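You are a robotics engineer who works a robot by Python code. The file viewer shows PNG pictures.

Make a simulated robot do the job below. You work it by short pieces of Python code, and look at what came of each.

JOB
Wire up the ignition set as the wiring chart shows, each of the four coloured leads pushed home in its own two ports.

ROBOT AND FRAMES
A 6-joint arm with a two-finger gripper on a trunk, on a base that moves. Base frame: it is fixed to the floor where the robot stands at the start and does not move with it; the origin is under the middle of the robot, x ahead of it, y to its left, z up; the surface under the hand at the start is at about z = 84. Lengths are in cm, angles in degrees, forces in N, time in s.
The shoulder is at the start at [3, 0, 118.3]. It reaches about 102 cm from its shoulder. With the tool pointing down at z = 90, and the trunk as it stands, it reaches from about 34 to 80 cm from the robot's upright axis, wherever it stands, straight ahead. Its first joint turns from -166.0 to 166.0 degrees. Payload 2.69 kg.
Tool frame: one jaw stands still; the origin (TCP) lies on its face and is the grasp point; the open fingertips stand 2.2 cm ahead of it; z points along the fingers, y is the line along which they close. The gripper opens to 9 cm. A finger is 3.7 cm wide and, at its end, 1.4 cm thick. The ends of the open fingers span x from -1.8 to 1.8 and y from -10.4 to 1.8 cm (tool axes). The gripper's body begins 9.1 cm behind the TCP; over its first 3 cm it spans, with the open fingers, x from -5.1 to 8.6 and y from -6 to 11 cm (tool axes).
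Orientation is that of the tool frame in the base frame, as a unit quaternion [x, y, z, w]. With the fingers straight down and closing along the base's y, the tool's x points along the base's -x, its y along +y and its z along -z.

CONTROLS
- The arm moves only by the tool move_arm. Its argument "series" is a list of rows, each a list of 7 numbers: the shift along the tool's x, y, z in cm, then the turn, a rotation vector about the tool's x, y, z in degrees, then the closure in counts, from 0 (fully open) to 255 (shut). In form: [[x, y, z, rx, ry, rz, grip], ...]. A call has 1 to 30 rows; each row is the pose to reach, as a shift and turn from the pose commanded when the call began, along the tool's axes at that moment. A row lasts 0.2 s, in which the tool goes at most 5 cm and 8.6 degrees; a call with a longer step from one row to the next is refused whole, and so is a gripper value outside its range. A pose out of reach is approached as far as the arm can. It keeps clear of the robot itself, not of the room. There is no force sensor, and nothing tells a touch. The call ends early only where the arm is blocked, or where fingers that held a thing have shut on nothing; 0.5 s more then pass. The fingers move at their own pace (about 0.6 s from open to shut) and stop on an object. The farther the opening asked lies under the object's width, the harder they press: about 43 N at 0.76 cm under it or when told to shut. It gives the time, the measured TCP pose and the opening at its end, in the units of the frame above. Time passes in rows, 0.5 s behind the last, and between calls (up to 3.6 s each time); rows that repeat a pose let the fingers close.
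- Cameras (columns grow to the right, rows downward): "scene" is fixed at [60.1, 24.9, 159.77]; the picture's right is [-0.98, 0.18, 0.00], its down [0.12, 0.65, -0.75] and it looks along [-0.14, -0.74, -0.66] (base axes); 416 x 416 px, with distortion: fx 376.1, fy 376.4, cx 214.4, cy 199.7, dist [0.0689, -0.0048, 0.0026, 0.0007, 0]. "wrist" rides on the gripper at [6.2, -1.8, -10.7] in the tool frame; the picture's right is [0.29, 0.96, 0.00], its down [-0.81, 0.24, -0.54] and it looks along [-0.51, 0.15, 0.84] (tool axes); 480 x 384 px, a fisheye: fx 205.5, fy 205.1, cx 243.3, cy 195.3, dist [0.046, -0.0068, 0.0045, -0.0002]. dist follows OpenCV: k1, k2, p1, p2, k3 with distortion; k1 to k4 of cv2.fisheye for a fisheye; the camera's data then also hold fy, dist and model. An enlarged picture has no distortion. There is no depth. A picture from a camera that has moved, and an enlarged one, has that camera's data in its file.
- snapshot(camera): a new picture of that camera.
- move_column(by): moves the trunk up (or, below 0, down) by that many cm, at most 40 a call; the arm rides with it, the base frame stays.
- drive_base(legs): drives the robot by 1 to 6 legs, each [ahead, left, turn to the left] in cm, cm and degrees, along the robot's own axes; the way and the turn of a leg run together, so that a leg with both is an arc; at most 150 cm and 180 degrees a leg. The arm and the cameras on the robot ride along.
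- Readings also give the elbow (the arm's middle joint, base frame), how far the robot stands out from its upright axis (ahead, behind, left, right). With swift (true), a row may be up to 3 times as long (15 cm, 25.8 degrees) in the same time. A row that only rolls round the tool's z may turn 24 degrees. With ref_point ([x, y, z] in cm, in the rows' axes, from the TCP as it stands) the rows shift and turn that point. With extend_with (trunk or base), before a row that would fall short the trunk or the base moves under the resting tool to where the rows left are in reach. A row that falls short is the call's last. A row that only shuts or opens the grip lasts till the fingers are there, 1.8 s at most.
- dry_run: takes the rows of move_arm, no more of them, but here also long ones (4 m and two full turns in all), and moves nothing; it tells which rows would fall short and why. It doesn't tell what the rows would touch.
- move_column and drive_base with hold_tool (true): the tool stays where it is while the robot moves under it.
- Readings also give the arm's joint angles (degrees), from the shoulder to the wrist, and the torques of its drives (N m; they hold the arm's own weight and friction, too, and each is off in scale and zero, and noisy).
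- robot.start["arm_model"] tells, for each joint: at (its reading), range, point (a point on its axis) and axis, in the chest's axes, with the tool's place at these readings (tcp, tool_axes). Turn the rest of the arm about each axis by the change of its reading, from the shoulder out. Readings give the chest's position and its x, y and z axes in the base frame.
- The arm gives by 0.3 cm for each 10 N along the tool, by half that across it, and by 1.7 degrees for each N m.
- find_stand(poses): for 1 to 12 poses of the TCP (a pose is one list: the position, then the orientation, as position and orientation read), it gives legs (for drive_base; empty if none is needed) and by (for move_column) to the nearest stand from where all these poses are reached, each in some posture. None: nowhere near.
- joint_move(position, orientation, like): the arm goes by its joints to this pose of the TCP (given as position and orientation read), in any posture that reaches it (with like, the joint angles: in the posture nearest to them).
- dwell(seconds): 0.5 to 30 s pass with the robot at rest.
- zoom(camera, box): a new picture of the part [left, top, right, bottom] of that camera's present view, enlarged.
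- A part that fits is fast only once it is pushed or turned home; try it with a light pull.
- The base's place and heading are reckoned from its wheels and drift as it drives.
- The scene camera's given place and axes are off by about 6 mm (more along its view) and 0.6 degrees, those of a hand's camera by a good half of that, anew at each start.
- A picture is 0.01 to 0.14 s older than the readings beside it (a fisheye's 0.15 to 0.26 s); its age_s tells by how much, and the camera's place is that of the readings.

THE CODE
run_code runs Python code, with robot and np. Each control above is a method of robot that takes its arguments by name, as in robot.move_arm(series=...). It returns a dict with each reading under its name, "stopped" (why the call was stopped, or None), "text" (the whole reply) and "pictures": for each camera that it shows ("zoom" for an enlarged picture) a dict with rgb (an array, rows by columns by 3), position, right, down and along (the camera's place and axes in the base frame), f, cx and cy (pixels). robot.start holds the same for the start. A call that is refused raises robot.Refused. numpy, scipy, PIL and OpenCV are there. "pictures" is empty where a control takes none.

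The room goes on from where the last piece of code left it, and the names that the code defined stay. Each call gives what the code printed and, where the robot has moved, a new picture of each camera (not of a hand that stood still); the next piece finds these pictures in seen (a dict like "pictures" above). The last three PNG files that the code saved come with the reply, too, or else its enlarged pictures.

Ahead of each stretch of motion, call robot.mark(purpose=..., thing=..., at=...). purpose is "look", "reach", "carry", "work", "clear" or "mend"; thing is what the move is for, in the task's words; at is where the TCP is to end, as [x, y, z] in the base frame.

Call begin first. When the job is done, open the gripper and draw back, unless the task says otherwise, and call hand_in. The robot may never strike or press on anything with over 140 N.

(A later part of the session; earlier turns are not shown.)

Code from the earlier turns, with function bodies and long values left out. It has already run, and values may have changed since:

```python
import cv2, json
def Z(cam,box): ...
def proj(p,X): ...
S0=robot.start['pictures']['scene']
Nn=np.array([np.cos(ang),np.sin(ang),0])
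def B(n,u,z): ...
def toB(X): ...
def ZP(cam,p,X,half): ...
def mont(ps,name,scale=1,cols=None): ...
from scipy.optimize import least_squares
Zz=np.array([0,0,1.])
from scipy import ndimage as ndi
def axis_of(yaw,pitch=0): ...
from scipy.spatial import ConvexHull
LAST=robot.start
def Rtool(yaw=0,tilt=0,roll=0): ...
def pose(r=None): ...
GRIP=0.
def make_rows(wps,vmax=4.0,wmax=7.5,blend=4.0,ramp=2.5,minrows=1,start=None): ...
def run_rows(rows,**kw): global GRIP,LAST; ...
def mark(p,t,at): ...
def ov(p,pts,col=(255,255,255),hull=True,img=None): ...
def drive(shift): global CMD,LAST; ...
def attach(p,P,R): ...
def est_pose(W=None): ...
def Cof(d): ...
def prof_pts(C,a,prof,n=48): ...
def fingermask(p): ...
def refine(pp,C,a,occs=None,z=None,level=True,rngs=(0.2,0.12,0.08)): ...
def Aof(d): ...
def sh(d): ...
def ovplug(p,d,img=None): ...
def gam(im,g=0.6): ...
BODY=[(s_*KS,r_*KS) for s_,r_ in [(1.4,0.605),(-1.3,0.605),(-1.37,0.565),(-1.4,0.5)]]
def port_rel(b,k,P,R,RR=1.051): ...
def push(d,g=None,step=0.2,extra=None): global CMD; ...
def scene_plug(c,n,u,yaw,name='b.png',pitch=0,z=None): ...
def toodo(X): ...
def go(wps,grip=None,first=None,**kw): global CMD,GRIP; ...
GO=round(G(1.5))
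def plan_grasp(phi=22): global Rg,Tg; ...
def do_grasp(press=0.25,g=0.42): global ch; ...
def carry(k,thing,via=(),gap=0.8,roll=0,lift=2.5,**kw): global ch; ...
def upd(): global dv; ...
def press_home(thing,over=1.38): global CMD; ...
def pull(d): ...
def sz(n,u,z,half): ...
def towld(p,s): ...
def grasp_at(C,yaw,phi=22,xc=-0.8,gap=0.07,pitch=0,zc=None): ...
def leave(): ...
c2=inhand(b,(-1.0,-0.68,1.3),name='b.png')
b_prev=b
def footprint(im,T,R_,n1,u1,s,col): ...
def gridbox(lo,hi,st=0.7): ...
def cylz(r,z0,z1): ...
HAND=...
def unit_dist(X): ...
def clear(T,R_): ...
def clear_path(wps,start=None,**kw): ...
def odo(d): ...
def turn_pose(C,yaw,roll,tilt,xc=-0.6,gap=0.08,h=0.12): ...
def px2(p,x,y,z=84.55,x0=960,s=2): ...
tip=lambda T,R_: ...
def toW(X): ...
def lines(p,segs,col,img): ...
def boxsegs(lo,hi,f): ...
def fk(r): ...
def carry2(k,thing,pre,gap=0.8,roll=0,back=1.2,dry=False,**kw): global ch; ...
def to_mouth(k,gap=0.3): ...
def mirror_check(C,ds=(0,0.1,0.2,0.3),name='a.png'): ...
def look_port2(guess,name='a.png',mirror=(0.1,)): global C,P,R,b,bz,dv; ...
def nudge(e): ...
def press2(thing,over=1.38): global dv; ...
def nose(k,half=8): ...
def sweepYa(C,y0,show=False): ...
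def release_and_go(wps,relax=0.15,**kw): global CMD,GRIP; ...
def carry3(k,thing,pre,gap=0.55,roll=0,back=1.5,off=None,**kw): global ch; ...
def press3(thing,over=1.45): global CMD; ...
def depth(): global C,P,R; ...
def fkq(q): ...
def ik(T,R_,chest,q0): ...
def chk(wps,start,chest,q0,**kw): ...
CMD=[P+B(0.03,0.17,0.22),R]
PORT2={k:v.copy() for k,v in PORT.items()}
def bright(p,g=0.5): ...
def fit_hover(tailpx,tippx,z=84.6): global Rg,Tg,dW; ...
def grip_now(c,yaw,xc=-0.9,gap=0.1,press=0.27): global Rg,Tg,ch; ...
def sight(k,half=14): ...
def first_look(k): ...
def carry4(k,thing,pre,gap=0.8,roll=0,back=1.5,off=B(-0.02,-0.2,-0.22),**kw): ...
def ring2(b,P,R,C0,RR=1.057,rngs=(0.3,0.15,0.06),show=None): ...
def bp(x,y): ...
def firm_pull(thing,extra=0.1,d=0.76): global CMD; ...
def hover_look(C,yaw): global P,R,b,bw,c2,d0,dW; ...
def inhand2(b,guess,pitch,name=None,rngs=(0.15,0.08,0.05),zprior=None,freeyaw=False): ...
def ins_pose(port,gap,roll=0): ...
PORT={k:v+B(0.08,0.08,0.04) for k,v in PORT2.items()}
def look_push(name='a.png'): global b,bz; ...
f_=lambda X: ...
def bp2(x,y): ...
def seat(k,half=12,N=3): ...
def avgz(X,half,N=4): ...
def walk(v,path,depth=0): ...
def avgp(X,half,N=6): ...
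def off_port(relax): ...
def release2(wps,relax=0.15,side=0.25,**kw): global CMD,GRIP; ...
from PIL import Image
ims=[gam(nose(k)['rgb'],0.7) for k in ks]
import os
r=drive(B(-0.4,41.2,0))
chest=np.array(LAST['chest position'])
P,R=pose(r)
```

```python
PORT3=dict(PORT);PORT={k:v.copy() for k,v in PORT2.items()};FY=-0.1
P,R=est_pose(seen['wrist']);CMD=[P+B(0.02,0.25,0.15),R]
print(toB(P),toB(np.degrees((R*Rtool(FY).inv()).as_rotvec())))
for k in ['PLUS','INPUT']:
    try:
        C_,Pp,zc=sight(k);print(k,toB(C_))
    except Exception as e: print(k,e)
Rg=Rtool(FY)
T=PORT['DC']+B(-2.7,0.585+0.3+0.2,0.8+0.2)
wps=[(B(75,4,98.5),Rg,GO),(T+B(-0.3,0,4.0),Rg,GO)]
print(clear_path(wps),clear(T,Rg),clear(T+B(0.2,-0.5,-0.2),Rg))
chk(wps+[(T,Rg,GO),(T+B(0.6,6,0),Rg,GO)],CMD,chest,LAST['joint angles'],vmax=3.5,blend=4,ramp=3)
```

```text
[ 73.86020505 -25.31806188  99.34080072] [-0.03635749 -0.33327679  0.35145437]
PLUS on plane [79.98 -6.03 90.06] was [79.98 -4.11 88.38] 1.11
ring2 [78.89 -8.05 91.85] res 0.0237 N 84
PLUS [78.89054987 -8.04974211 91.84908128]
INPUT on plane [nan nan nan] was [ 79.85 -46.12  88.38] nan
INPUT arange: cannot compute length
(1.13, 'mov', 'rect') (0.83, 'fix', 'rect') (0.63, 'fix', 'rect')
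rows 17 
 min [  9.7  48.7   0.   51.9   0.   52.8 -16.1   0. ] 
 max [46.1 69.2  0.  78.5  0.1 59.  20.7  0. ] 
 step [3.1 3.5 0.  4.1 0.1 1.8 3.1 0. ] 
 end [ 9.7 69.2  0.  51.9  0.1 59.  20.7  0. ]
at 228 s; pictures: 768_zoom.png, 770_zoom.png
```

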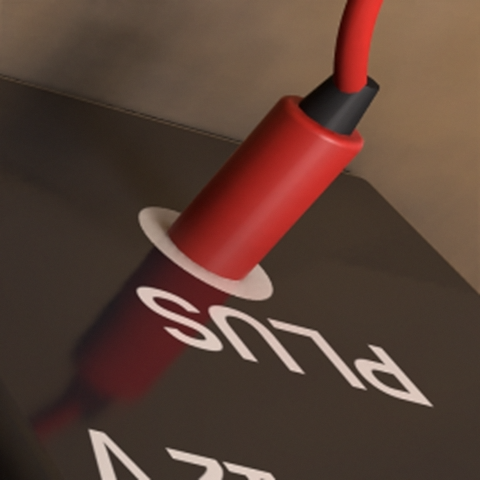

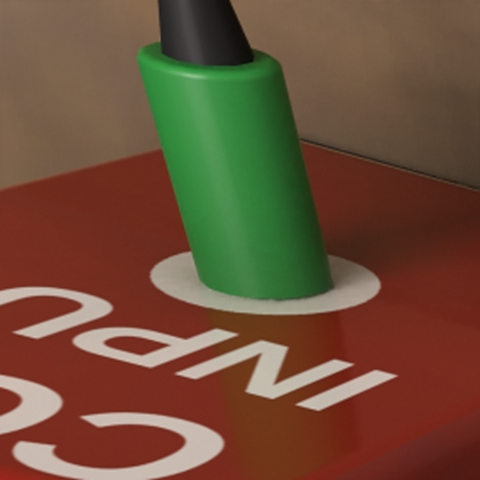

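```python
def ring3(p,C0,rngs=(0.3,0.15,0.08,0.05),mask=None,gap=0.0):
    ax=axis_of(FY);e1=np.cross(Zz,ax);t=np.linspace(0,2*np.pi,200,endpoint=False);M=1.057*(np.cos(t)[:,None]*e1+np.sin(t)[:,None]*Zz)
    im=cv2.GaussianBlur(np.asarray(p['rgb']).astype(np.float32).min(2),(0,0),0.8);C=np.array(C0,float);sc=p['f']/np.linalg.norm(C-p['position'])
    for rng in rngs:
        occ=np.zeros(im.shape,np.uint8);q=proj(p,prof_pts(C-ax*(1.42+gap),ax,BODY));cv2.fillConvexPoly(occ,q[ConvexHull(q).vertices].round().astype(np.int32),1);occ=cv2.dilate(occ,np.ones((15,15),np.uint8))
        if mask is not None: occ|=mask.astype(np.uint8)
        q=proj(p,C+M);tg=np.roll(q,-1,0)-np.roll(q,1,0);tg/=np.linalg.norm(tg,axis=1)[:,None];ns=np.stack([tg[:,1],-tg[:,0]],1);ns*=np.sign(((q-q.mean(0))*ns).sum(1))[:,None]
        tt=np.arange(-rng*sc,rng*sc,0.1);X=q[:,None]+ns[:,None]*tt[None,:,None];g=-np.gradient(ndi.map_coordinates(im,[X[...,1],X[...,0]],order=3,mode='nearest'),axis=1);E=q+ns*tt[g.argmax(1)][:,None]
        qi=np.clip(q.round().astype(int),0,im.shape[0]-1);ok=(occ[qi[:,1],qi[:,0]]==0)&(g.max(1)>0.4*np.percentile(g.max(1),85))
        s=least_squares(lambda x:(((proj(p,C+x+M)-E)*ns).sum(1)/sc)[ok],[0,0,0],loss='soft_l1',f_scale=0.01);C=C+s.x
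    print('ring3',toB(C).round(2),'res %.4f'%np.median(abs(s.fun)),ok.sum());return C
def on_plane(p,px,X0):
    d=p['along']+p['right']*(px[0]-p['cx'])/p['f']+p['down']*(px[1]-p['cy'])/p['f'];return p['position']+d*((X0-p['position'])@Nn)/(d@Nn)
W=robot.snapshot(camera='wrist')['pictures']['wrist'];P_,R_=est_pose(W);Ww=attach(W,P_,R_)
rays=[]
for k,px in [('PLUS',(205,254)),('INPUT',(265,283))]:
    zc=attach(ZP('wrist',Ww,PORT[k],14),P_,R_)
    C_=ring3(zc,on_plane(zc,px,PORT[k]),rngs=(0.15,0.08,0.05));print(k,toB(C_-PORT[k]).round(2));d=C_-zc['position'];rays.append((k,zc['position'],d/np.linalg.norm(d)))
s=least_squares(lambda x:np.concatenate([np.cross(PORT[k]+x-o,d) for k,o,d in rays]),[0,0,0]);print(toB(s.x),s.fun.round(2))
```

```text
ring3 [80.46 -4.08 88.23] res 0.0023 145
PLUS [ 0.48  0.04 -0.15]
ring3 [ 80.12 -46.06  88.51] res 0.0067 145
INPUT [0.26 0.06 0.13]
[ 0.38702826 -0.09676445 -0.0316699 ] [-0.   -0.02 -0.01  0.02  0.01 -0.01]
at 228 s; pictures: 772_zoom.png, 773_zoom.png
```

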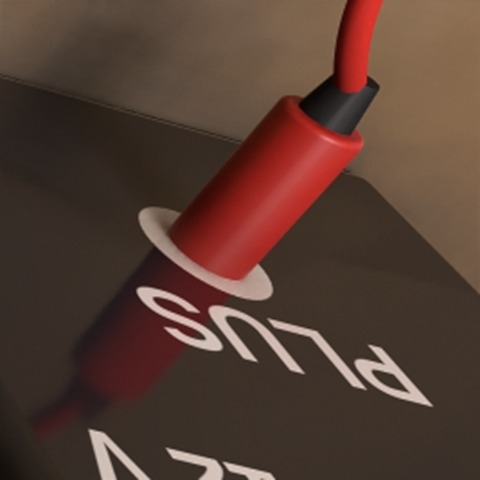

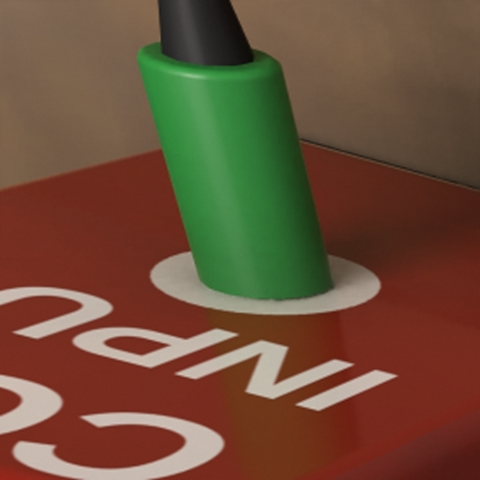

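```python
PORT={k:v+B(0.4,-0.1,0) for k,v in PORT2.items()};FY=-0.25
Rg=Rtool(FY)
T=PORT['DC']+B(-2.7,0.585+0.3+0.2,0.8+0.2)
wps=[(B(75.3,4,98.0),Rg,GO),(T+B(-0.15,0,3.4),Rg,GO)]
print(clear_path(wps),toB(T))
mark('mend','red lead plug in rectifier DC',T)
go(wps,vmax=3.5,blend=4,ramp=3.5,grip=GO)
b=Z('wrist',[185,135,285,235]);P,R=est_pose(b);bw=attach(b,P,R)
a=ZP('scene',S0,toW(PORT['DC'])+B(-2,0,2),25)
mont([gam(a['rgb'],0.75),gam(ov(bw,prof_pts(PORT['DC']-axis_of(FY)*1.53,axis_of(FY),BODY)),0.6)],'a.png',1.5)
```

```text
(1.03, 'mov', 'rect') [77.73  13.875 89.38 ]
t 231.1 TCP(n,u,z) [77.47 13.73 92.71] open 1.51 stopped None 
  j [13.9, 61.1, 0.0, 63.0, -0.1, 55.8, 16.1] tq [1.35, -30.09, 0.12, -11.08, 0.12, -0.2, -0.12] trunk [-25.2, 28.8]
  rows 16 err [-0.11 -0.14 -0.07 -0.14  0.08  0.28]
at 231 s; pictures: scene, wrist, a.png
```

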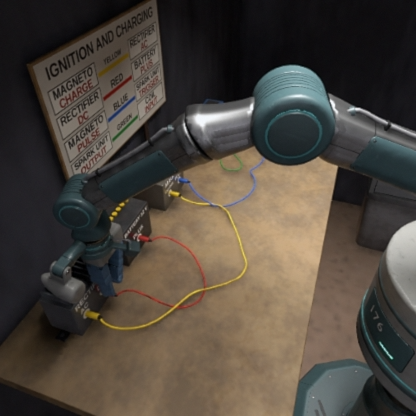

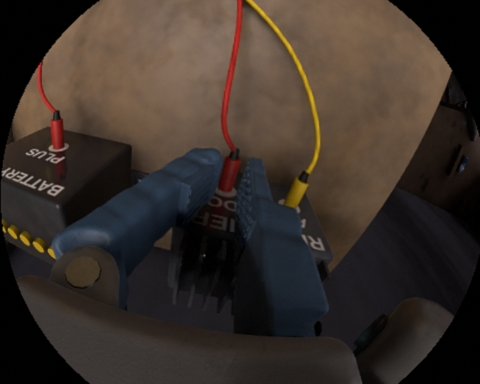

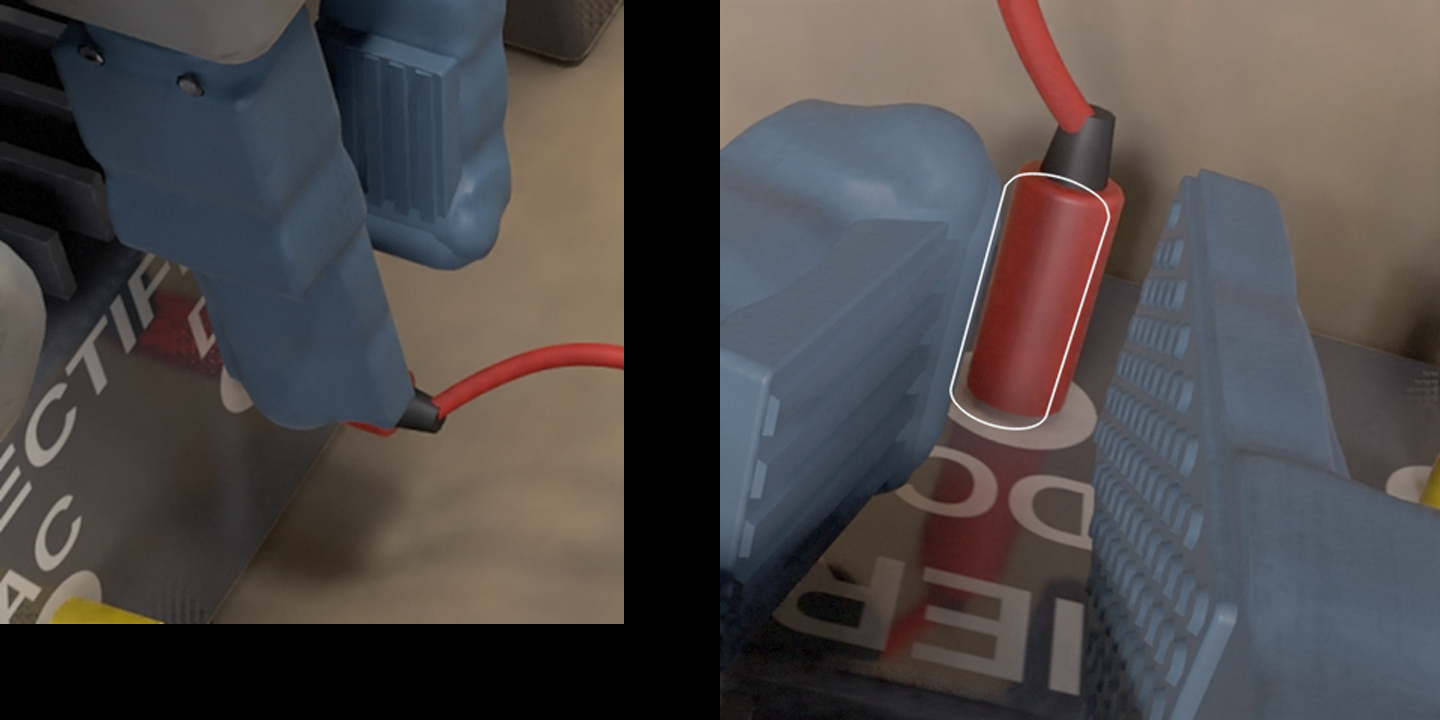

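```python
b=Z('wrist',[203,148,255,200]);P,R=est_pose(b);bw=attach(b,P,R);pb=bright(bw,0.6);fm=[fingermask(b)]
C=PORT['DC']-axis_of(FY)*1.53+B(-0.2,0.15,0)
d0=refine([pb],C,axis_of(FY),fm,z=88.36,rngs=(0.25,0.15,0.08,0.06))
dW=refine([pb],Cof(d0),Aof(d0),fm,rngs=(0.1,0.06))
for d in (d0,dW): print(sh(d),R.inv().apply(Cof(d)-P).round(2))
Cr=ring3(pb,PORT['DC']+B(-0.2,0.15,0),rngs=(0.15,0.08,0.05),mask=fm[0],gap=0.12)
print(R.inv().apply(Cr-P).round(2))
mont([gam(ovplug(bw,dW),0.6),gam(b['rgb'],0.6)],'a.png',1.5)
print(toB(P),toB(CMD[0]),toB(np.degrees((R*Rtool(FY).inv()).as_rotvec())))
print({h:(p.min(0),p.max(0)) for h,p in HAND.items()})
```

```text
{'n': 78.697, 'u': 12.945, 'z': 88.36, 'yaw': 0.912, 'pitch': 0.0, 'res': 0.004, 'N': 117.0} [-1.25 -0.76  4.29]
{'n': 78.646, 'u': 12.938, 'z': 88.451, 'yaw': 0.94, 'pitch': 0.0, 'res': 0.004, 'N': 116.0} [-1.2  -0.77  4.2 ]
ring3 [80.23 12.96 88.41] res 0.0011 100
[-2.78 -0.75  4.24]
[77.45273772 13.7162373  92.6541398 ] [77.58  13.875 92.78 ] [-0.09773159  0.0865805   0.29581751]
{'fix': (array([-1.85,  0.  , -9.  ]), array([1.85, 2.2 , 2.2 ])), 'mov': (array([-1.85, -5.9 , -8.4 ]), array([ 1.85, -1.5 ,  0.9 ])), 'cheek': (array([-2.4, -5.3, -9.1]), array([ 2.4, -3.4, -7.6])), 'body': (array([ -2.7,  -6. , -14.5]), array([ 2.7,  2.4, -9.1])), 'box': (array([ -5.1,  -1.6, -12.3]), array([-2.7,  1.6, -9.1])), 'cam': (array([  3. ,  -3.5, -14. ]), array([ 8.6,  0.5, -9.1])), 'hous': (array([ -4.5,   7. , -14. ]), array([ 4.5, 11. , -9.1])), 'wrist': (array([ -5.46873108,  -5.49263727, -29.        ]), array([  5.5       ,   5.49170321, -12.2       ]))}
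at 231 s; pictures: a.png
```

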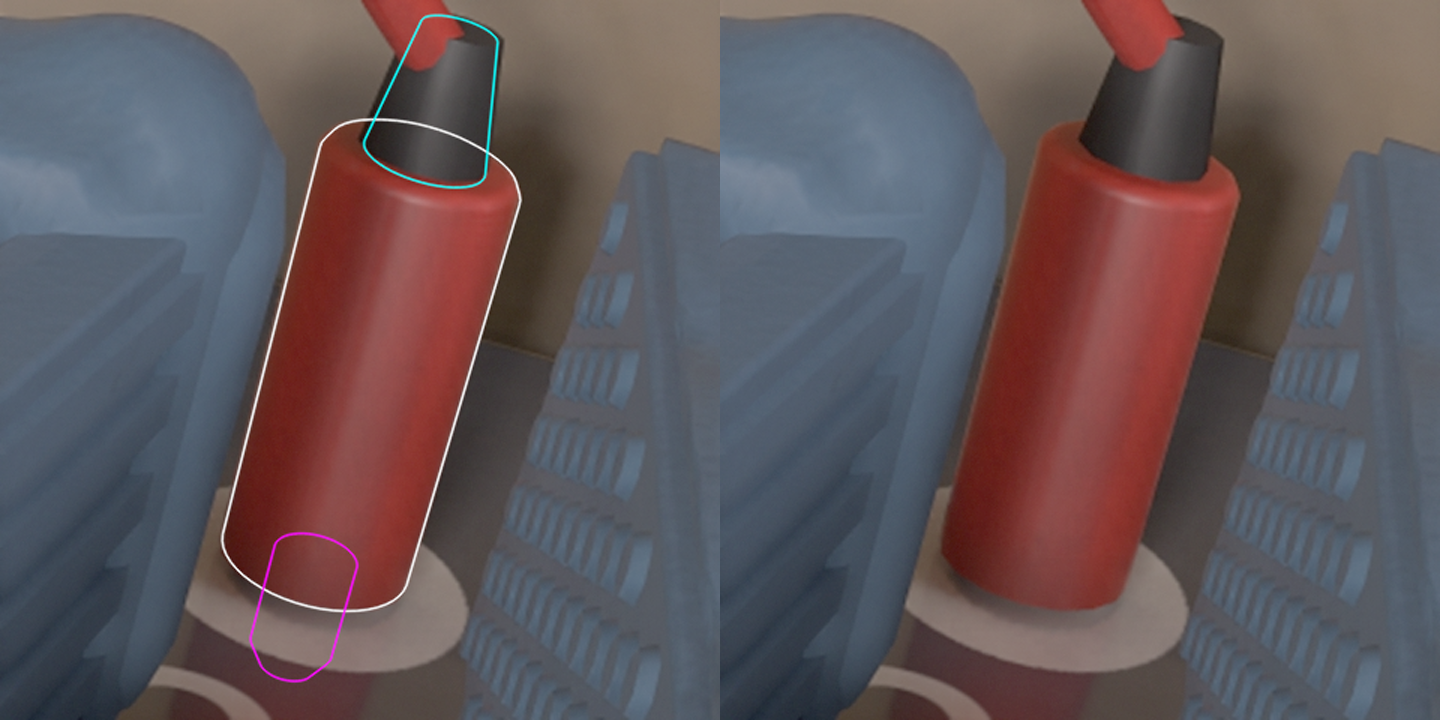

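```python
dP=Cr-PORT['DC'];PORT={k:v+dP for k,v in PORT.items()}
T=CMD[0]+B(0.05,-0.12,-3.55)
print(clear(T+B(-0.13,-0.16,-0.13),Rg),clear(T+B(-0.13+0.2,-0.16,-0.13),Rg))
wps=[(T+B(0,0.2,0.5),Rg,GO),(T,Rg,GO)]
mark('mend','red lead plug in rectifier DC',T)
go(wps,vmax=1.2,blend=0.4,ramp=2.5,grip=GO)
def look_seated(k,C,name='a.png',box=[198,168,262,232]):
    global b,P,R,bw,dW,Cr,c2
    b=Z('wrist',box);P,R=est_pose(b);bw=attach(b,P,R);pb=bright(bw,0.6);fm=[fingermask(b)]
    try:
        dW=refine([pb],C,axis_of(FY),fm,rngs=(0.2,0.1,0.06));print(sh(dW),R.inv().apply(Cof(dW)-P).round(2))
    except Exception as e: print('refine',e)
    try:
        Cr=ring3(pb,PORT[k],rngs=(0.15,0.08,0.05),mask=fm[0]);print(R.inv().apply(Cr-P).round(2))
    except Exception as e: print('ring',e)
    print('predicted',R.inv().apply(C-P).round(2))
    a=ZP('scene',S0,toW(PORT[k])+B(-2,0,0),16)
    mont([gam(a['rgb'],0.7),gam(ovplug(bw,dW),0.6)],name,1.5)
Cdc=Cof(dW)
look_seated('DC',Cdc,box=[190,170,265,245])
```

```text
(0.9, 'fix', 'rect') (0.7, 'fix', 'rect')
t 232.3 TCP(n,u,z) [77.38 13.58 89.2 ] open 1.51 stopped None 
  j [14.0, 64.0, 0.0, 62.6, 0.0, 53.2, 15.9] tq [1.31, -30.15, 0.37, -10.88, -0.06, -0.07, 0.01] trunk [-25.2, 28.8]
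  rows 6 err [-0.25 -0.18 -0.03 -0.11 -0.03  0.28]
{'n': 78.948, 'u': 12.824, 'z': 88.32, 'yaw': 0.843, 'pitch': 0.0, 'res': 0.008, 'N': 106.0} [-1.54 -0.72  0.91]
ring3 [81.4  13.2  87.29] res 0.0226 44
[-4.   -0.34  1.94]
predicted [-1.24 -0.6   0.78]
at 232 s; pictures: scene, wrist, a.png
```

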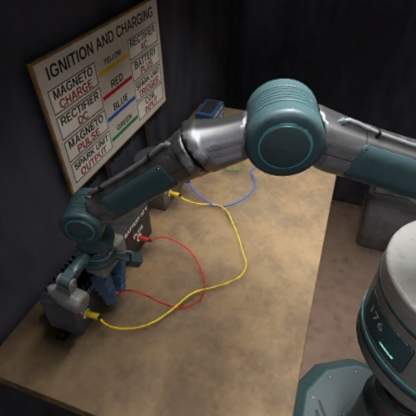

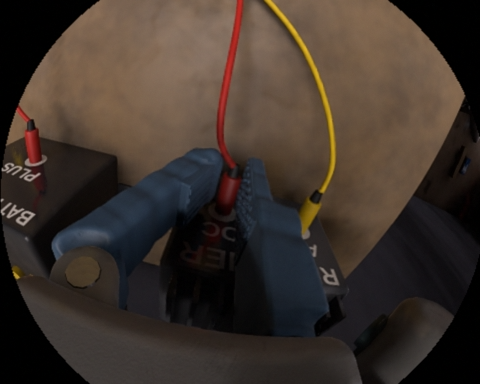

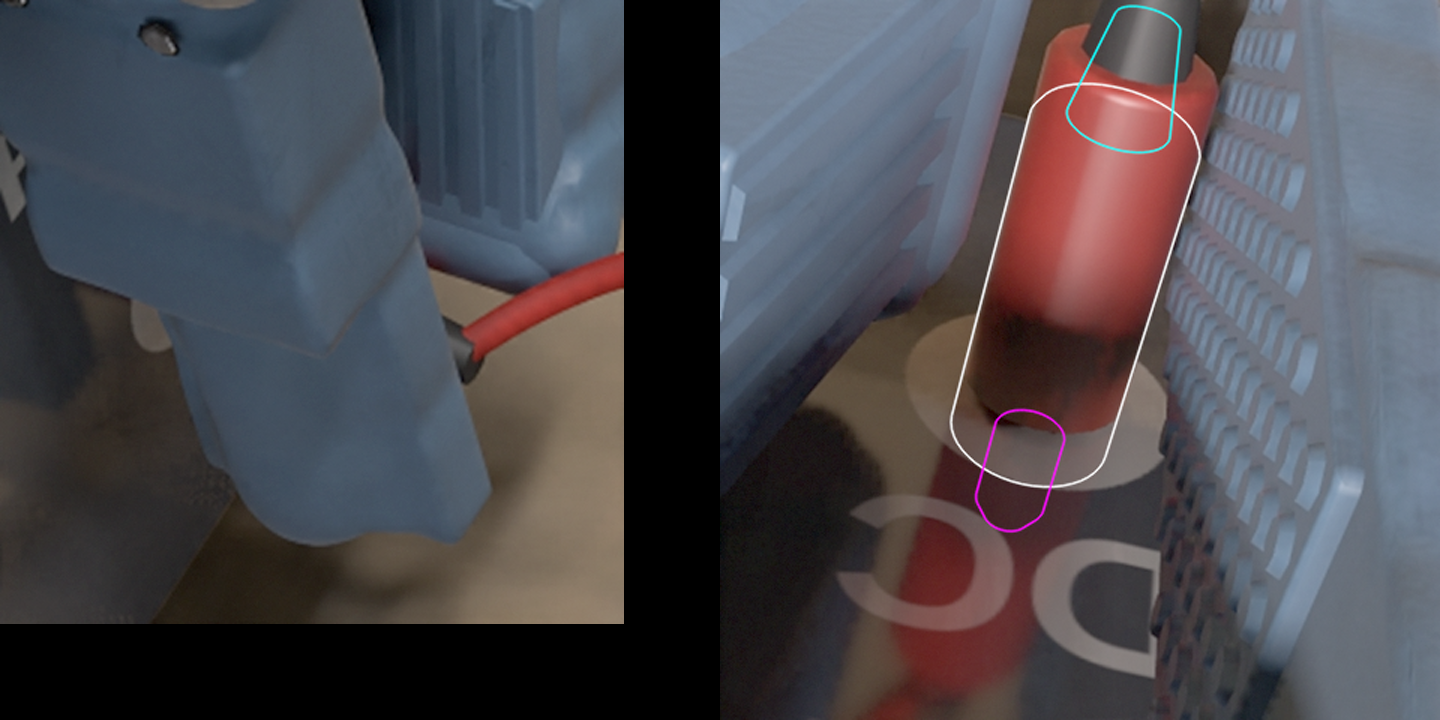

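```python
b=Z('wrist',[195,160,265,230]);P,R=est_pose(b);bw=attach(b,P,R);pb=bright(bw,0.6);fm=[fingermask(b)]
for s_ in (-0.3,-0.2,-0.1):
    d=refine([pb],Cdc+B(s_,-0.1,0),axis_of(FY),fm,rngs=(0.15,0.1,0.06));print(sh(d),R.inv().apply(Cof(d)-P).round(2))
    d2=refine([pb],Cdc+B(s_,-0.1,0),axis_of(FY),fm,z=88.42,rngs=(0.15,0.1,0.06));print(sh(d2),R.inv().apply(Cof(d2)-P).round(2))
    if s_==-0.2: dW=d
Cr=ring3(pb,PORT['DC']+B(-0.15,-0.1,0),rngs=(0.12,0.08,0.05),mask=fm[0],gap=0.12);print(R.inv().apply(Cr-P).round(2))
mont([gam(ovplug(bw,dW),0.6),gam(b['rgb'],0.6)],'a.png',1.5)
```

```text
{'n': 78.49, 'u': 12.822, 'z': 88.233, 'yaw': 1.217, 'pitch': 0.0, 'res': 0.005, 'N': 107.0} [-1.09 -0.72  0.99]
{'n': 78.349, 'u': 12.809, 'z': 88.42, 'yaw': 0.753, 'pitch': 0.0, 'res': 0.006, 'N': 102.0} [-0.95 -0.73  0.81]
{'n': 78.489, 'u': 12.822, 'z': 88.236, 'yaw': 1.213, 'pitch': 0.0, 'res': 0.005, 'N': 107.0} [-1.08 -0.72  0.99]
{'n': 78.349, 'u': 12.809, 'z': 88.42, 'yaw': 0.753, 'pitch': 0.0, 'res': 0.008, 'N': 103.0} [-0.94 -0.73  0.81]
{'n': 78.491, 'u': 12.822, 'z': 88.232, 'yaw': 1.231, 'pitch': 0.0, 'res': 0.004, 'N': 106.0} [-1.09 -0.72  1.  ]
{'n': 78.35, 'u': 12.809, 'z': 88.42, 'yaw': 0.748, 'pitch': 0.0, 'res': 0.008, 'N': 104.0} [-0.95 -0.73  0.81]
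ring3 [80.14 12.86 88.12] res 0.0036 104
[-2.74 -0.68  1.11]
at 232 s; pictures: a.png
```

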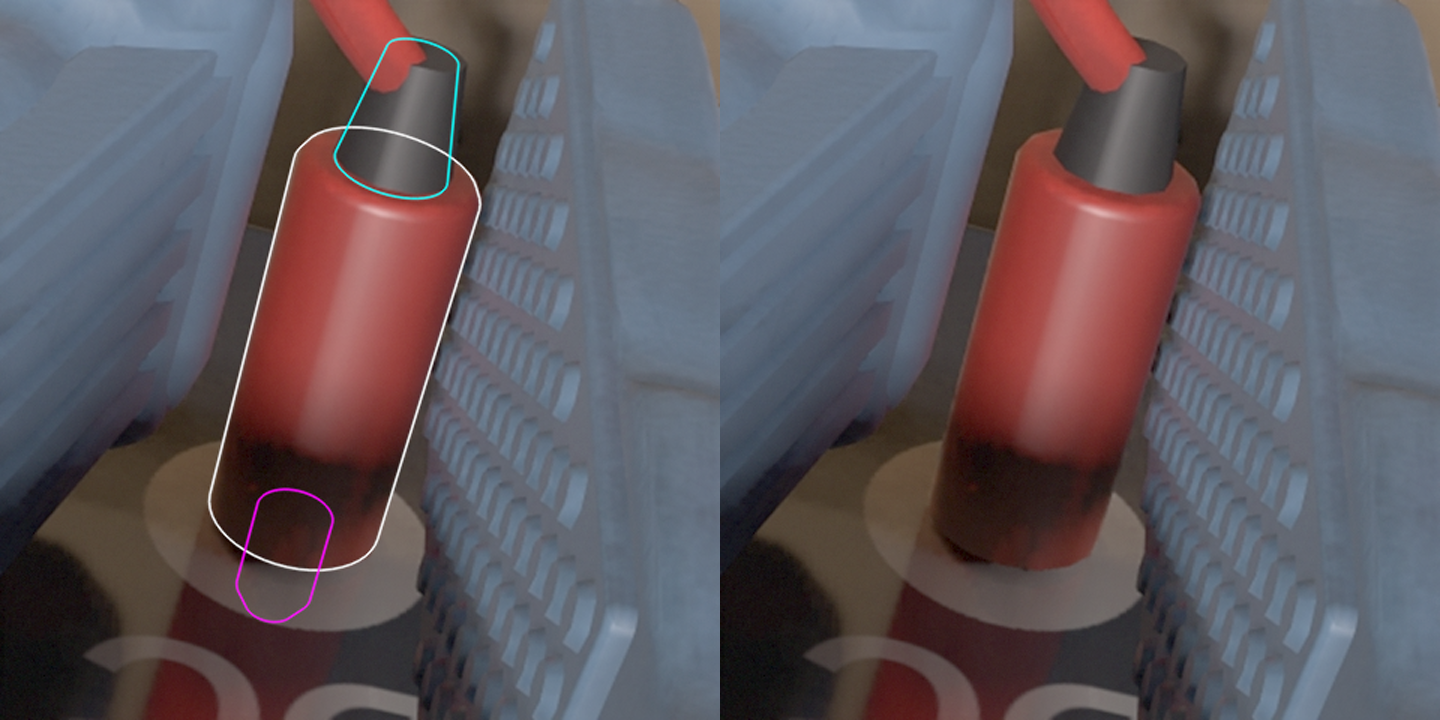

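```python
ax=axis_of(FY);lat=B(0,-0.12,-0.12);Ri=CMD[1].inv()
mark('mend','red lead plug in rectifier DC',P+lat+ax*0.2)
rows=[[*map(float,Ri.apply(lat)),0,0,0,GRIP],[*map(float,Ri.apply(lat)),0,0,0,255.]]+[[*map(float,Ri.apply(lat+ax*s_)),0,0,0,255.] for s_ in (0.1,0.3,0.5,0.7,0.85)]
r=run_rows(rows);CMD=[CMD[0]+lat+ax*0.85,CMD[1]]
if r['stopped']: CMD=list(pose(r))
b0=b
def look3(name='a.png'):
    global b,P,R,bw,dW,Cr,b_prev
    b_prev=b;b=Z('wrist',[195,160,265,230]);P,R=est_pose(b);bw=attach(b,P,R)
    mont([gam(b_prev['rgb'],0.6),gam(b['rgb'],0.6)],name,1.5)
look3()
```

```text
t 234.5 TCP(n,u,z) [77.66 13.56 89.13] open 1.04 stopped None 
  j [14.1, 65.8, 0.0, 59.4, 0.0, 55.7, 16.0] tq [4.81, -33.57, 0.07, -19.19, -1.37, -5.39, -0.09] trunk [-25.2, 28.8]
at 234 s; pictures: scene, wrist, a.png
```

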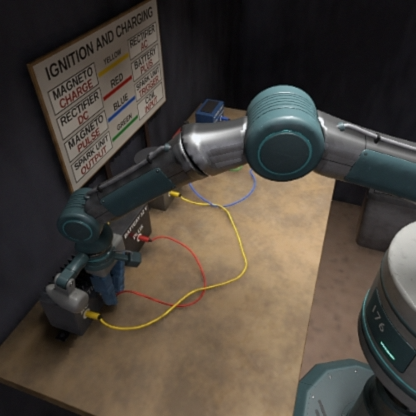

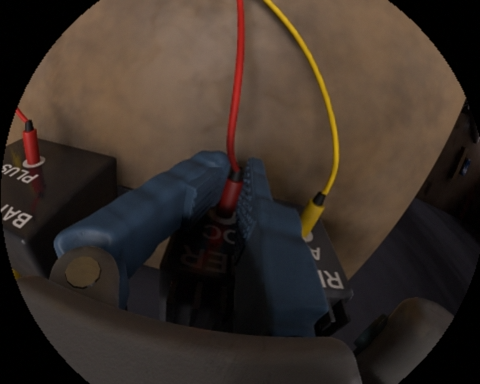

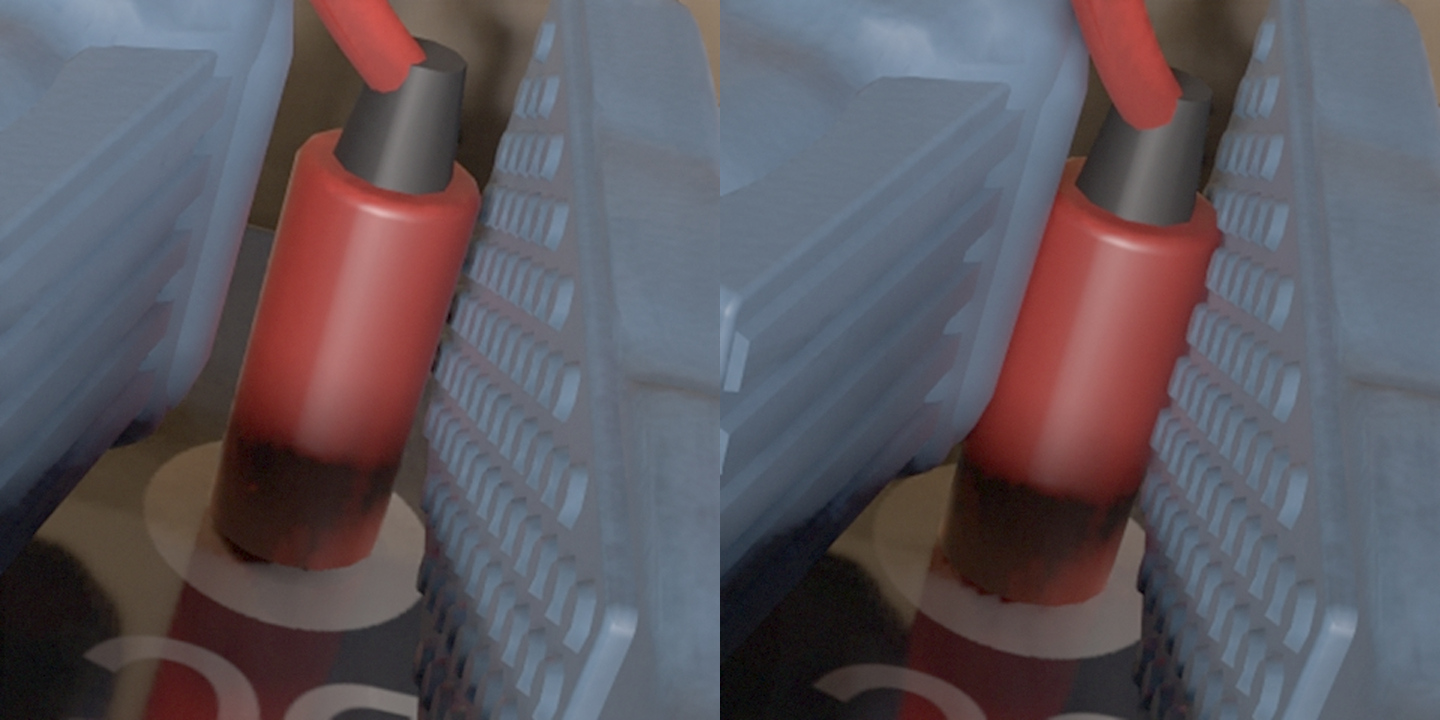

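```python
def avgZ(box,N=4):
    ps=[Z('wrist',box) for _ in range(N)];p=dict(ps[0]);p['rgb']=np.mean([q['rgb'] for q in ps],0).round().astype(np.uint8);return p
bb=avgZ([206,200,246,240])
pb=bright(bw,0.6);fm=[fingermask(b)]
Cr=ring3(pb,P+R.apply([-2.74,-0.62,0.85]),rngs=(0.12,0.08,0.05),mask=None,gap=0.05);print(R.inv().apply(Cr-P).round(2))
d=refine([pb],P+R.apply([-1.2,-0.6,0.85]),axis_of(FY),fm,z=Cr[2],rngs=(0.15,0.1,0.06));print(sh(d),R.inv().apply(Cof(d)-P).round(2))
a=ZP('scene',S0,toW(PORT['DC'])+B(-1,0,0),10)
mont([gam(bb['rgb'],0.5),gam(ovplug(bw,d),0.6),gam(a['rgb'],0.6)],'a.png',1.2)
```

```text
ring3 [80.18 12.89 88.47] res 0.0177 95
[-2.55 -0.63  0.62]
{'n': 78.71, 'u': 12.9, 'z': 88.468, 'yaw': 1.856, 'pitch': 0.0, 'res': 0.012, 'N': 64.0} [-1.08 -0.62  0.64]
at 234 s; pictures: a.png
```

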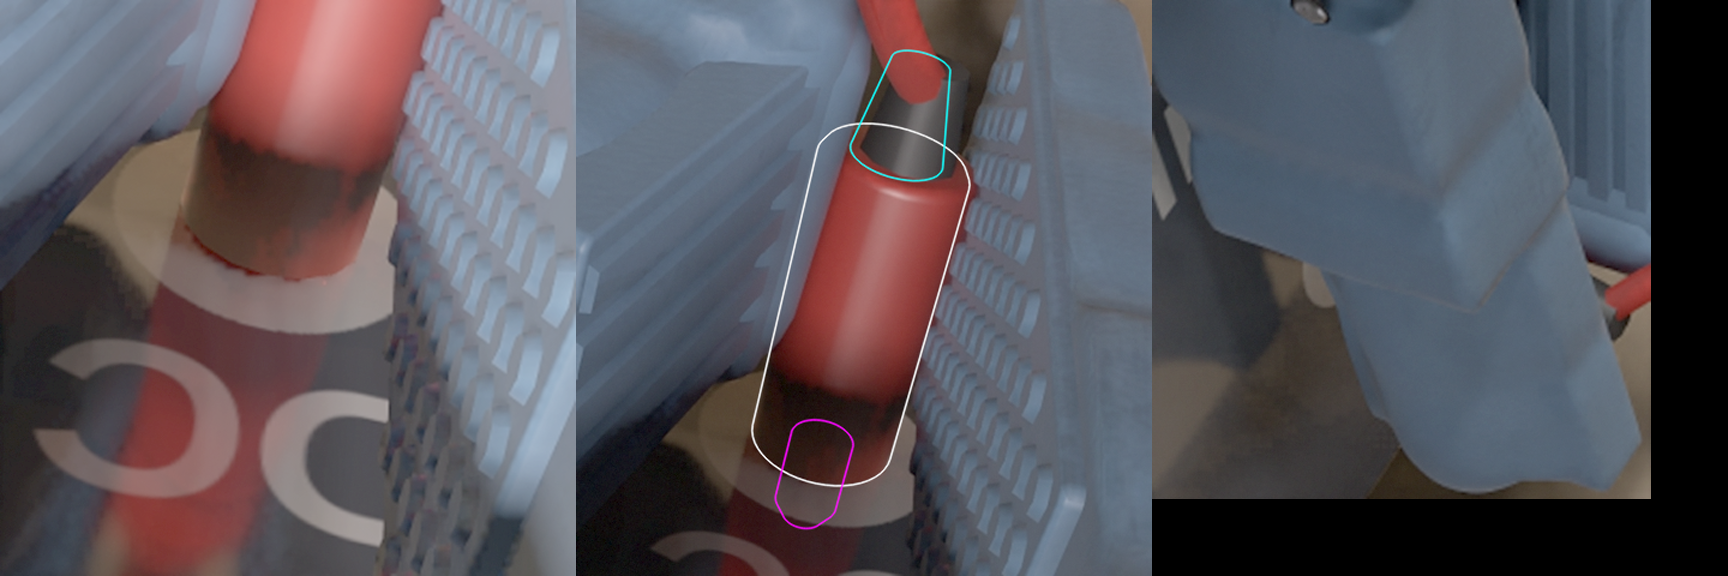

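```python
mark('work','red lead plug in rectifier DC',P)
push(-ax*0.85,step=0.22)
look3()
bb2=avgZ([206,200,246,240]);mont([gam(bb['rgb'],0.5),gam(bb2['rgb'],0.5)],'b.png',1.5)
```

```text
t 235.5 TCP(n,u,z) [77.64 13.55 89.1 ] open 1.04 stopped None 
  j [14.0, 64.5, 0.0, 61.7, 0.0, 53.7, 15.9] tq [3.01, -29.06, 0.06, -11.0, -0.19, -0.82, -0.07] trunk [-25.2, 28.8]
at 235 s; pictures: scene, wrist, a.png, b.png
```

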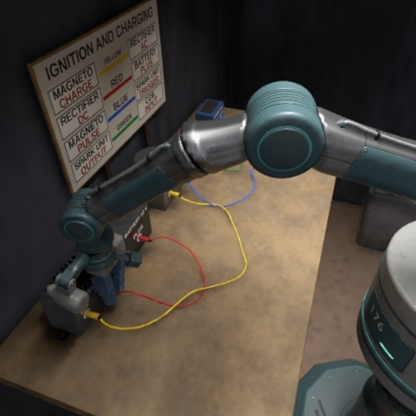

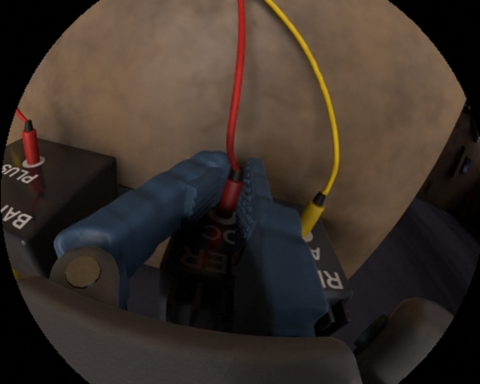

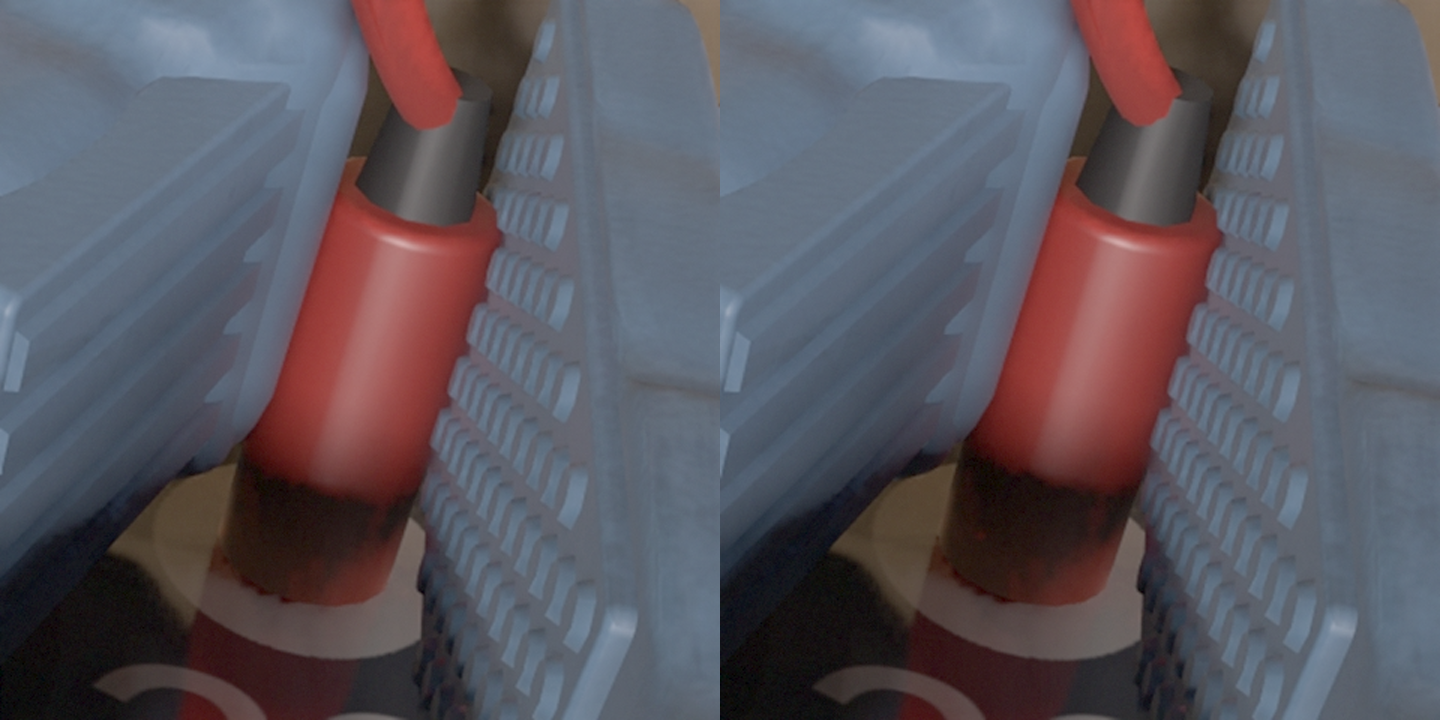

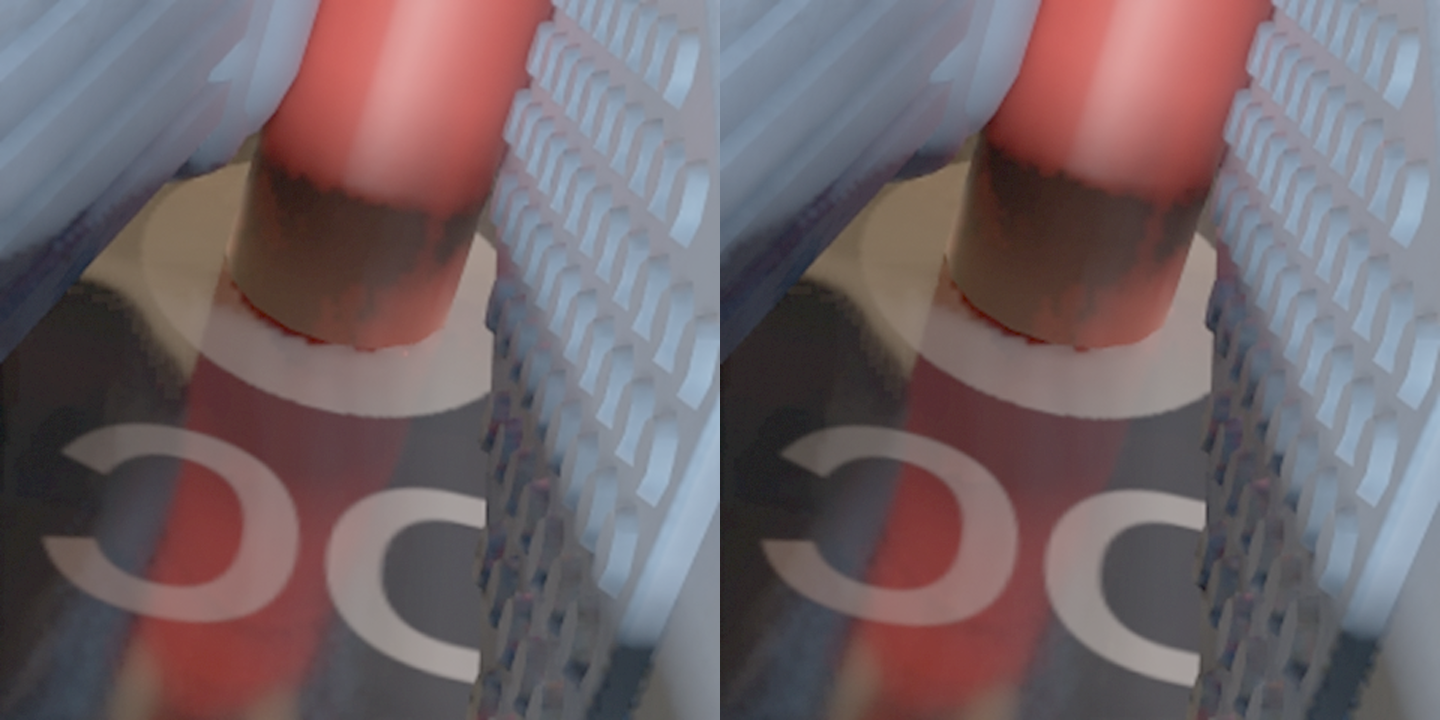

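```python
mark('work','red lead plug in rectifier DC',P)
push(-ax*0.32,step=0.16)
look3()
bb3=avgZ([206,200,246,240]);mont([gam(bb['rgb'],0.5),gam(bb3['rgb'],0.5)],'b.png',1.5)
```

```text
t 236.0 TCP(n,u,z) [77.63 13.53 89.1 ] open 1.04 stopped None 
  j [14.1, 64.0, 0.0, 62.8, 0.1, 52.9, 15.6] tq [0.66, -28.45, 0.11, -7.76, 0.0, 1.33, 0.13] trunk [-25.2, 28.8]
at 236 s; pictures: scene, wrist, a.png, b.png
```

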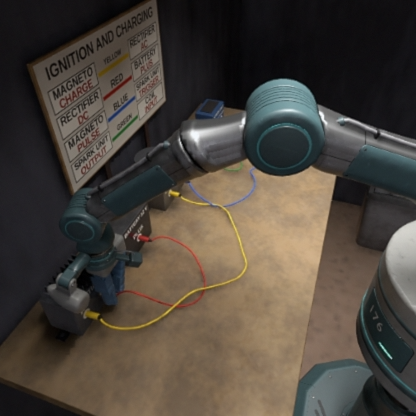

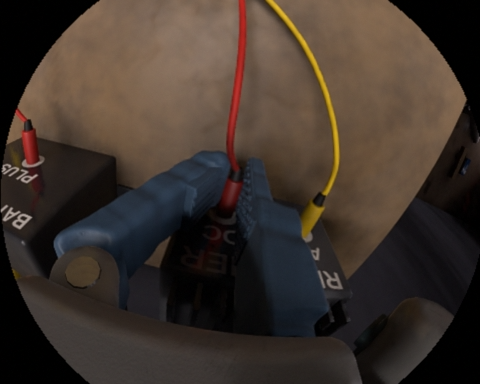

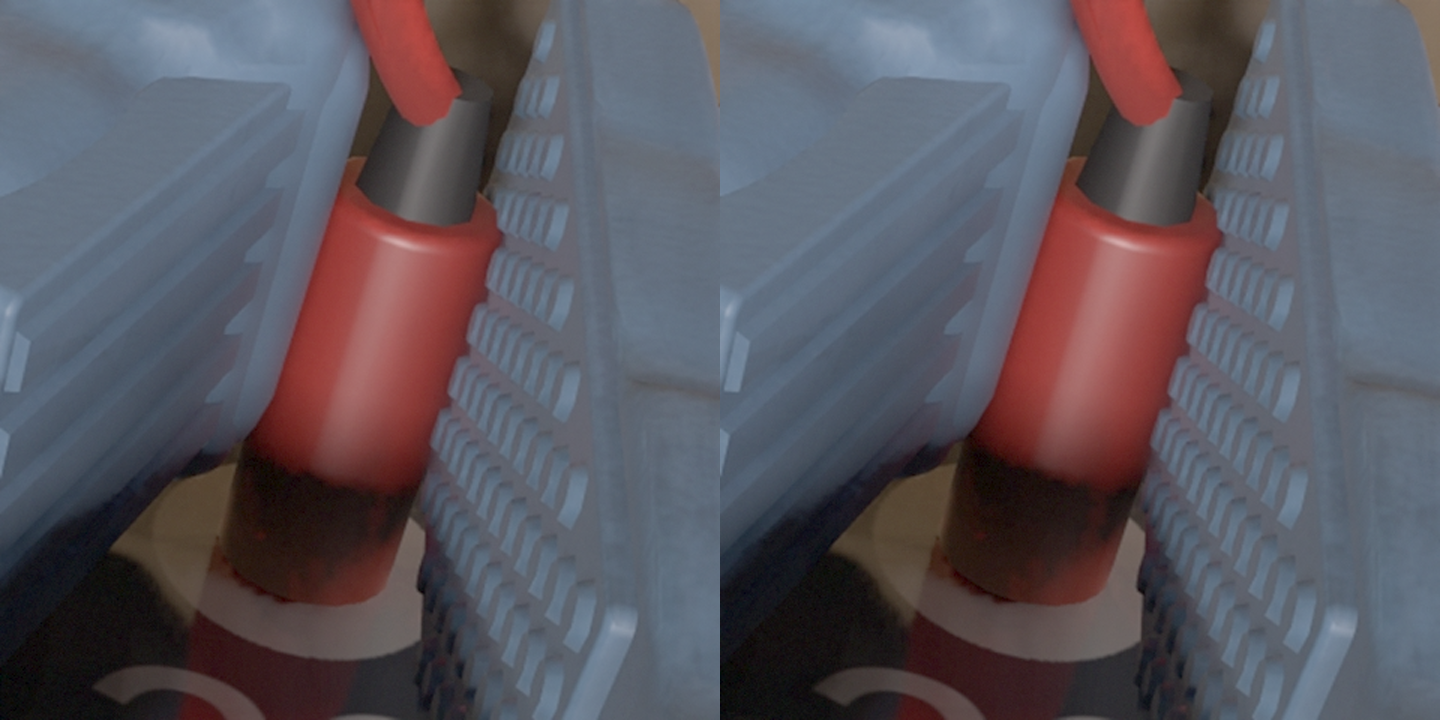

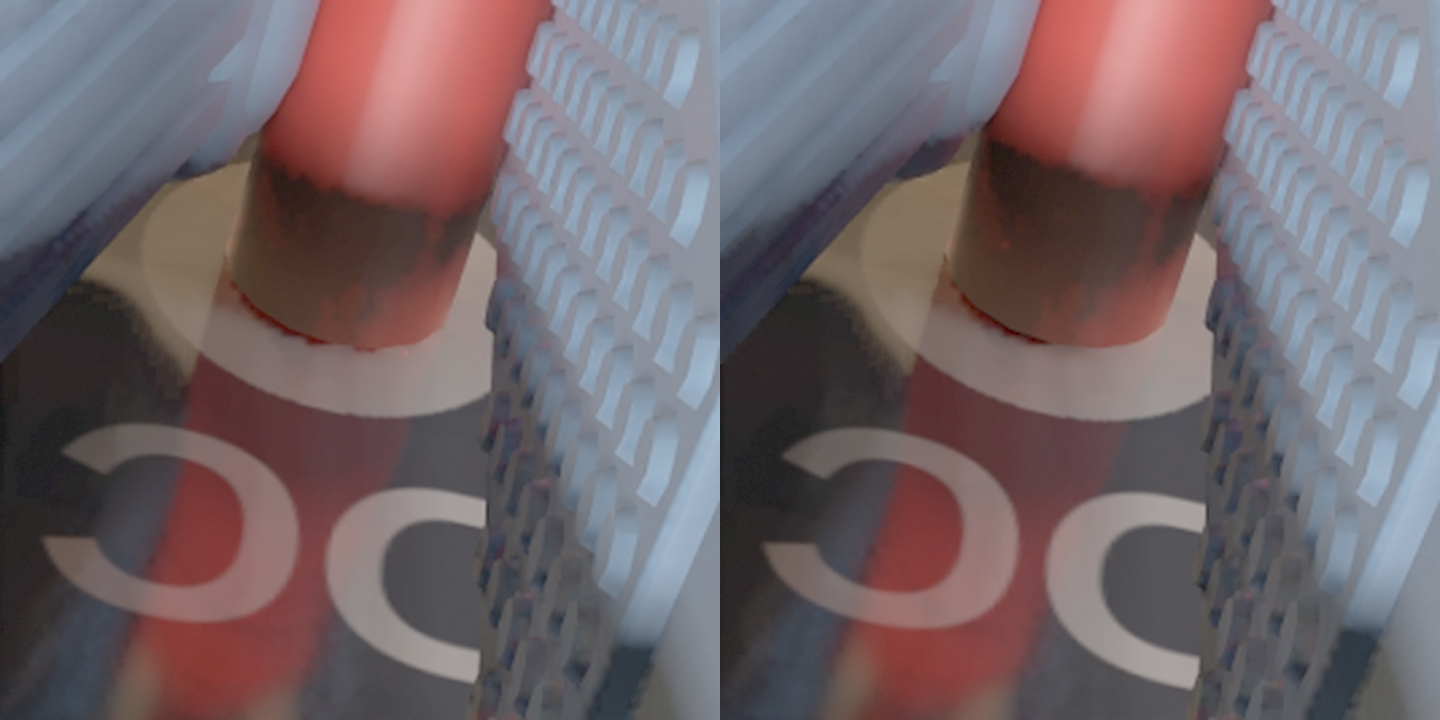

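```python
c0=[CMD[0]+ax*0.3,CMD[1]];print(toB(c0[0]))
H=B(77.58,13.875+6.0,92.6)
wps=[(c0[0]+B(0,0.27,1.8),Rg,GO),(c0[0]+B(0,0.3,4.6),Rg,GO),(H+B(0,-0.3,1.1),Rg,GO),(H,Rg,GO)]
print(clear_path(wps,start=c0))
for r_ in make_rows(wps,start=(c0[0]+B(0,0.25,0),Rg),vmax=1.8,blend=1.6,ramp=2.5): print(toB(c0[0]+B(0,0.25,0)+Rg.apply(r_[:3])).round(2))
mark('mend','yellow lead plug in rectifier AC',H+B(0,0,-3.5))
release2(wps,relax=0.3,side=0.22,vmax=1.8,blend=1.6,ramp=2.5)
b=Z('wrist',[203,148,255,200]);P,R=est_pose(b);bw=attach(b,P,R);pb=bright(bw,0.6);fm=[fingermask(b)]
C=PORT['AC']-axis_of(FY)*1.47
d0=refine([pb],C,axis_of(FY),fm,z=88.45,rngs=(0.25,0.15,0.08,0.06))
dW=refine([pb],Cof(d0),Aof(d0),fm,rngs=(0.1,0.06))
for d in (d0,dW): print(sh(d),R.inv().apply(Cof(d)-P).round(2))
Cr=ring3(pb,PORT['AC'],rngs=(0.15,0.08,0.05),mask=fm[0],gap=0.05)
print(R.inv().apply(Cr-P).round(2))
mont([gam(ovplug(bw,dW),0.6),gam(b['rgb'],0.6)],'a.png',1.5)
```

```text
[77.61000019 13.63508727 89.11      ]
(0.79, 'fix', 'rect')
[77.61 13.89 89.6 ]
[77.61 13.9  90.74]
[77.61 13.92 92.36]
[77.61 14.43 93.48]
[77.6  15.84 93.71]
[77.59 17.46 93.7 ]
[77.58 19.09 93.7 ]
[77.58 19.75 93.07]
[77.58 19.87 92.6 ]
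t 239.3 TCP(n,u,z) [77.49 19.67 92.41] open 1.45 stopped None 
  j [9.4, 64.3, 0.0, 56.2, 0.0, 59.3, 20.8] tq [0.82, -31.42, 0.25, -11.5, 0.2, -0.13, -0.1] trunk [-25.2, 28.8]
  rows 13 err [-0.09 -0.2  -0.19 -0.03  0.11 -0.08]
{'n': 78.881, 'u': 18.862, 'z': 88.45, 'yaw': 0.272, 'pitch': 0.0, 'res': 0.005, 'N': 79.0} [-1.42 -0.76  4.  ]
{'n': 78.562, 'u': 18.806, 'z': 88.939, 'yaw': 0.148, 'pitch': 0.0, 'res': 0.005, 'N': 79.0} [-1.1  -0.82  3.51]
ring3 [80.11 18.89 88.27] res 0.0018 92
[-2.65 -0.73  4.19]
at 239 s; pictures: scene, wrist, a.png
```

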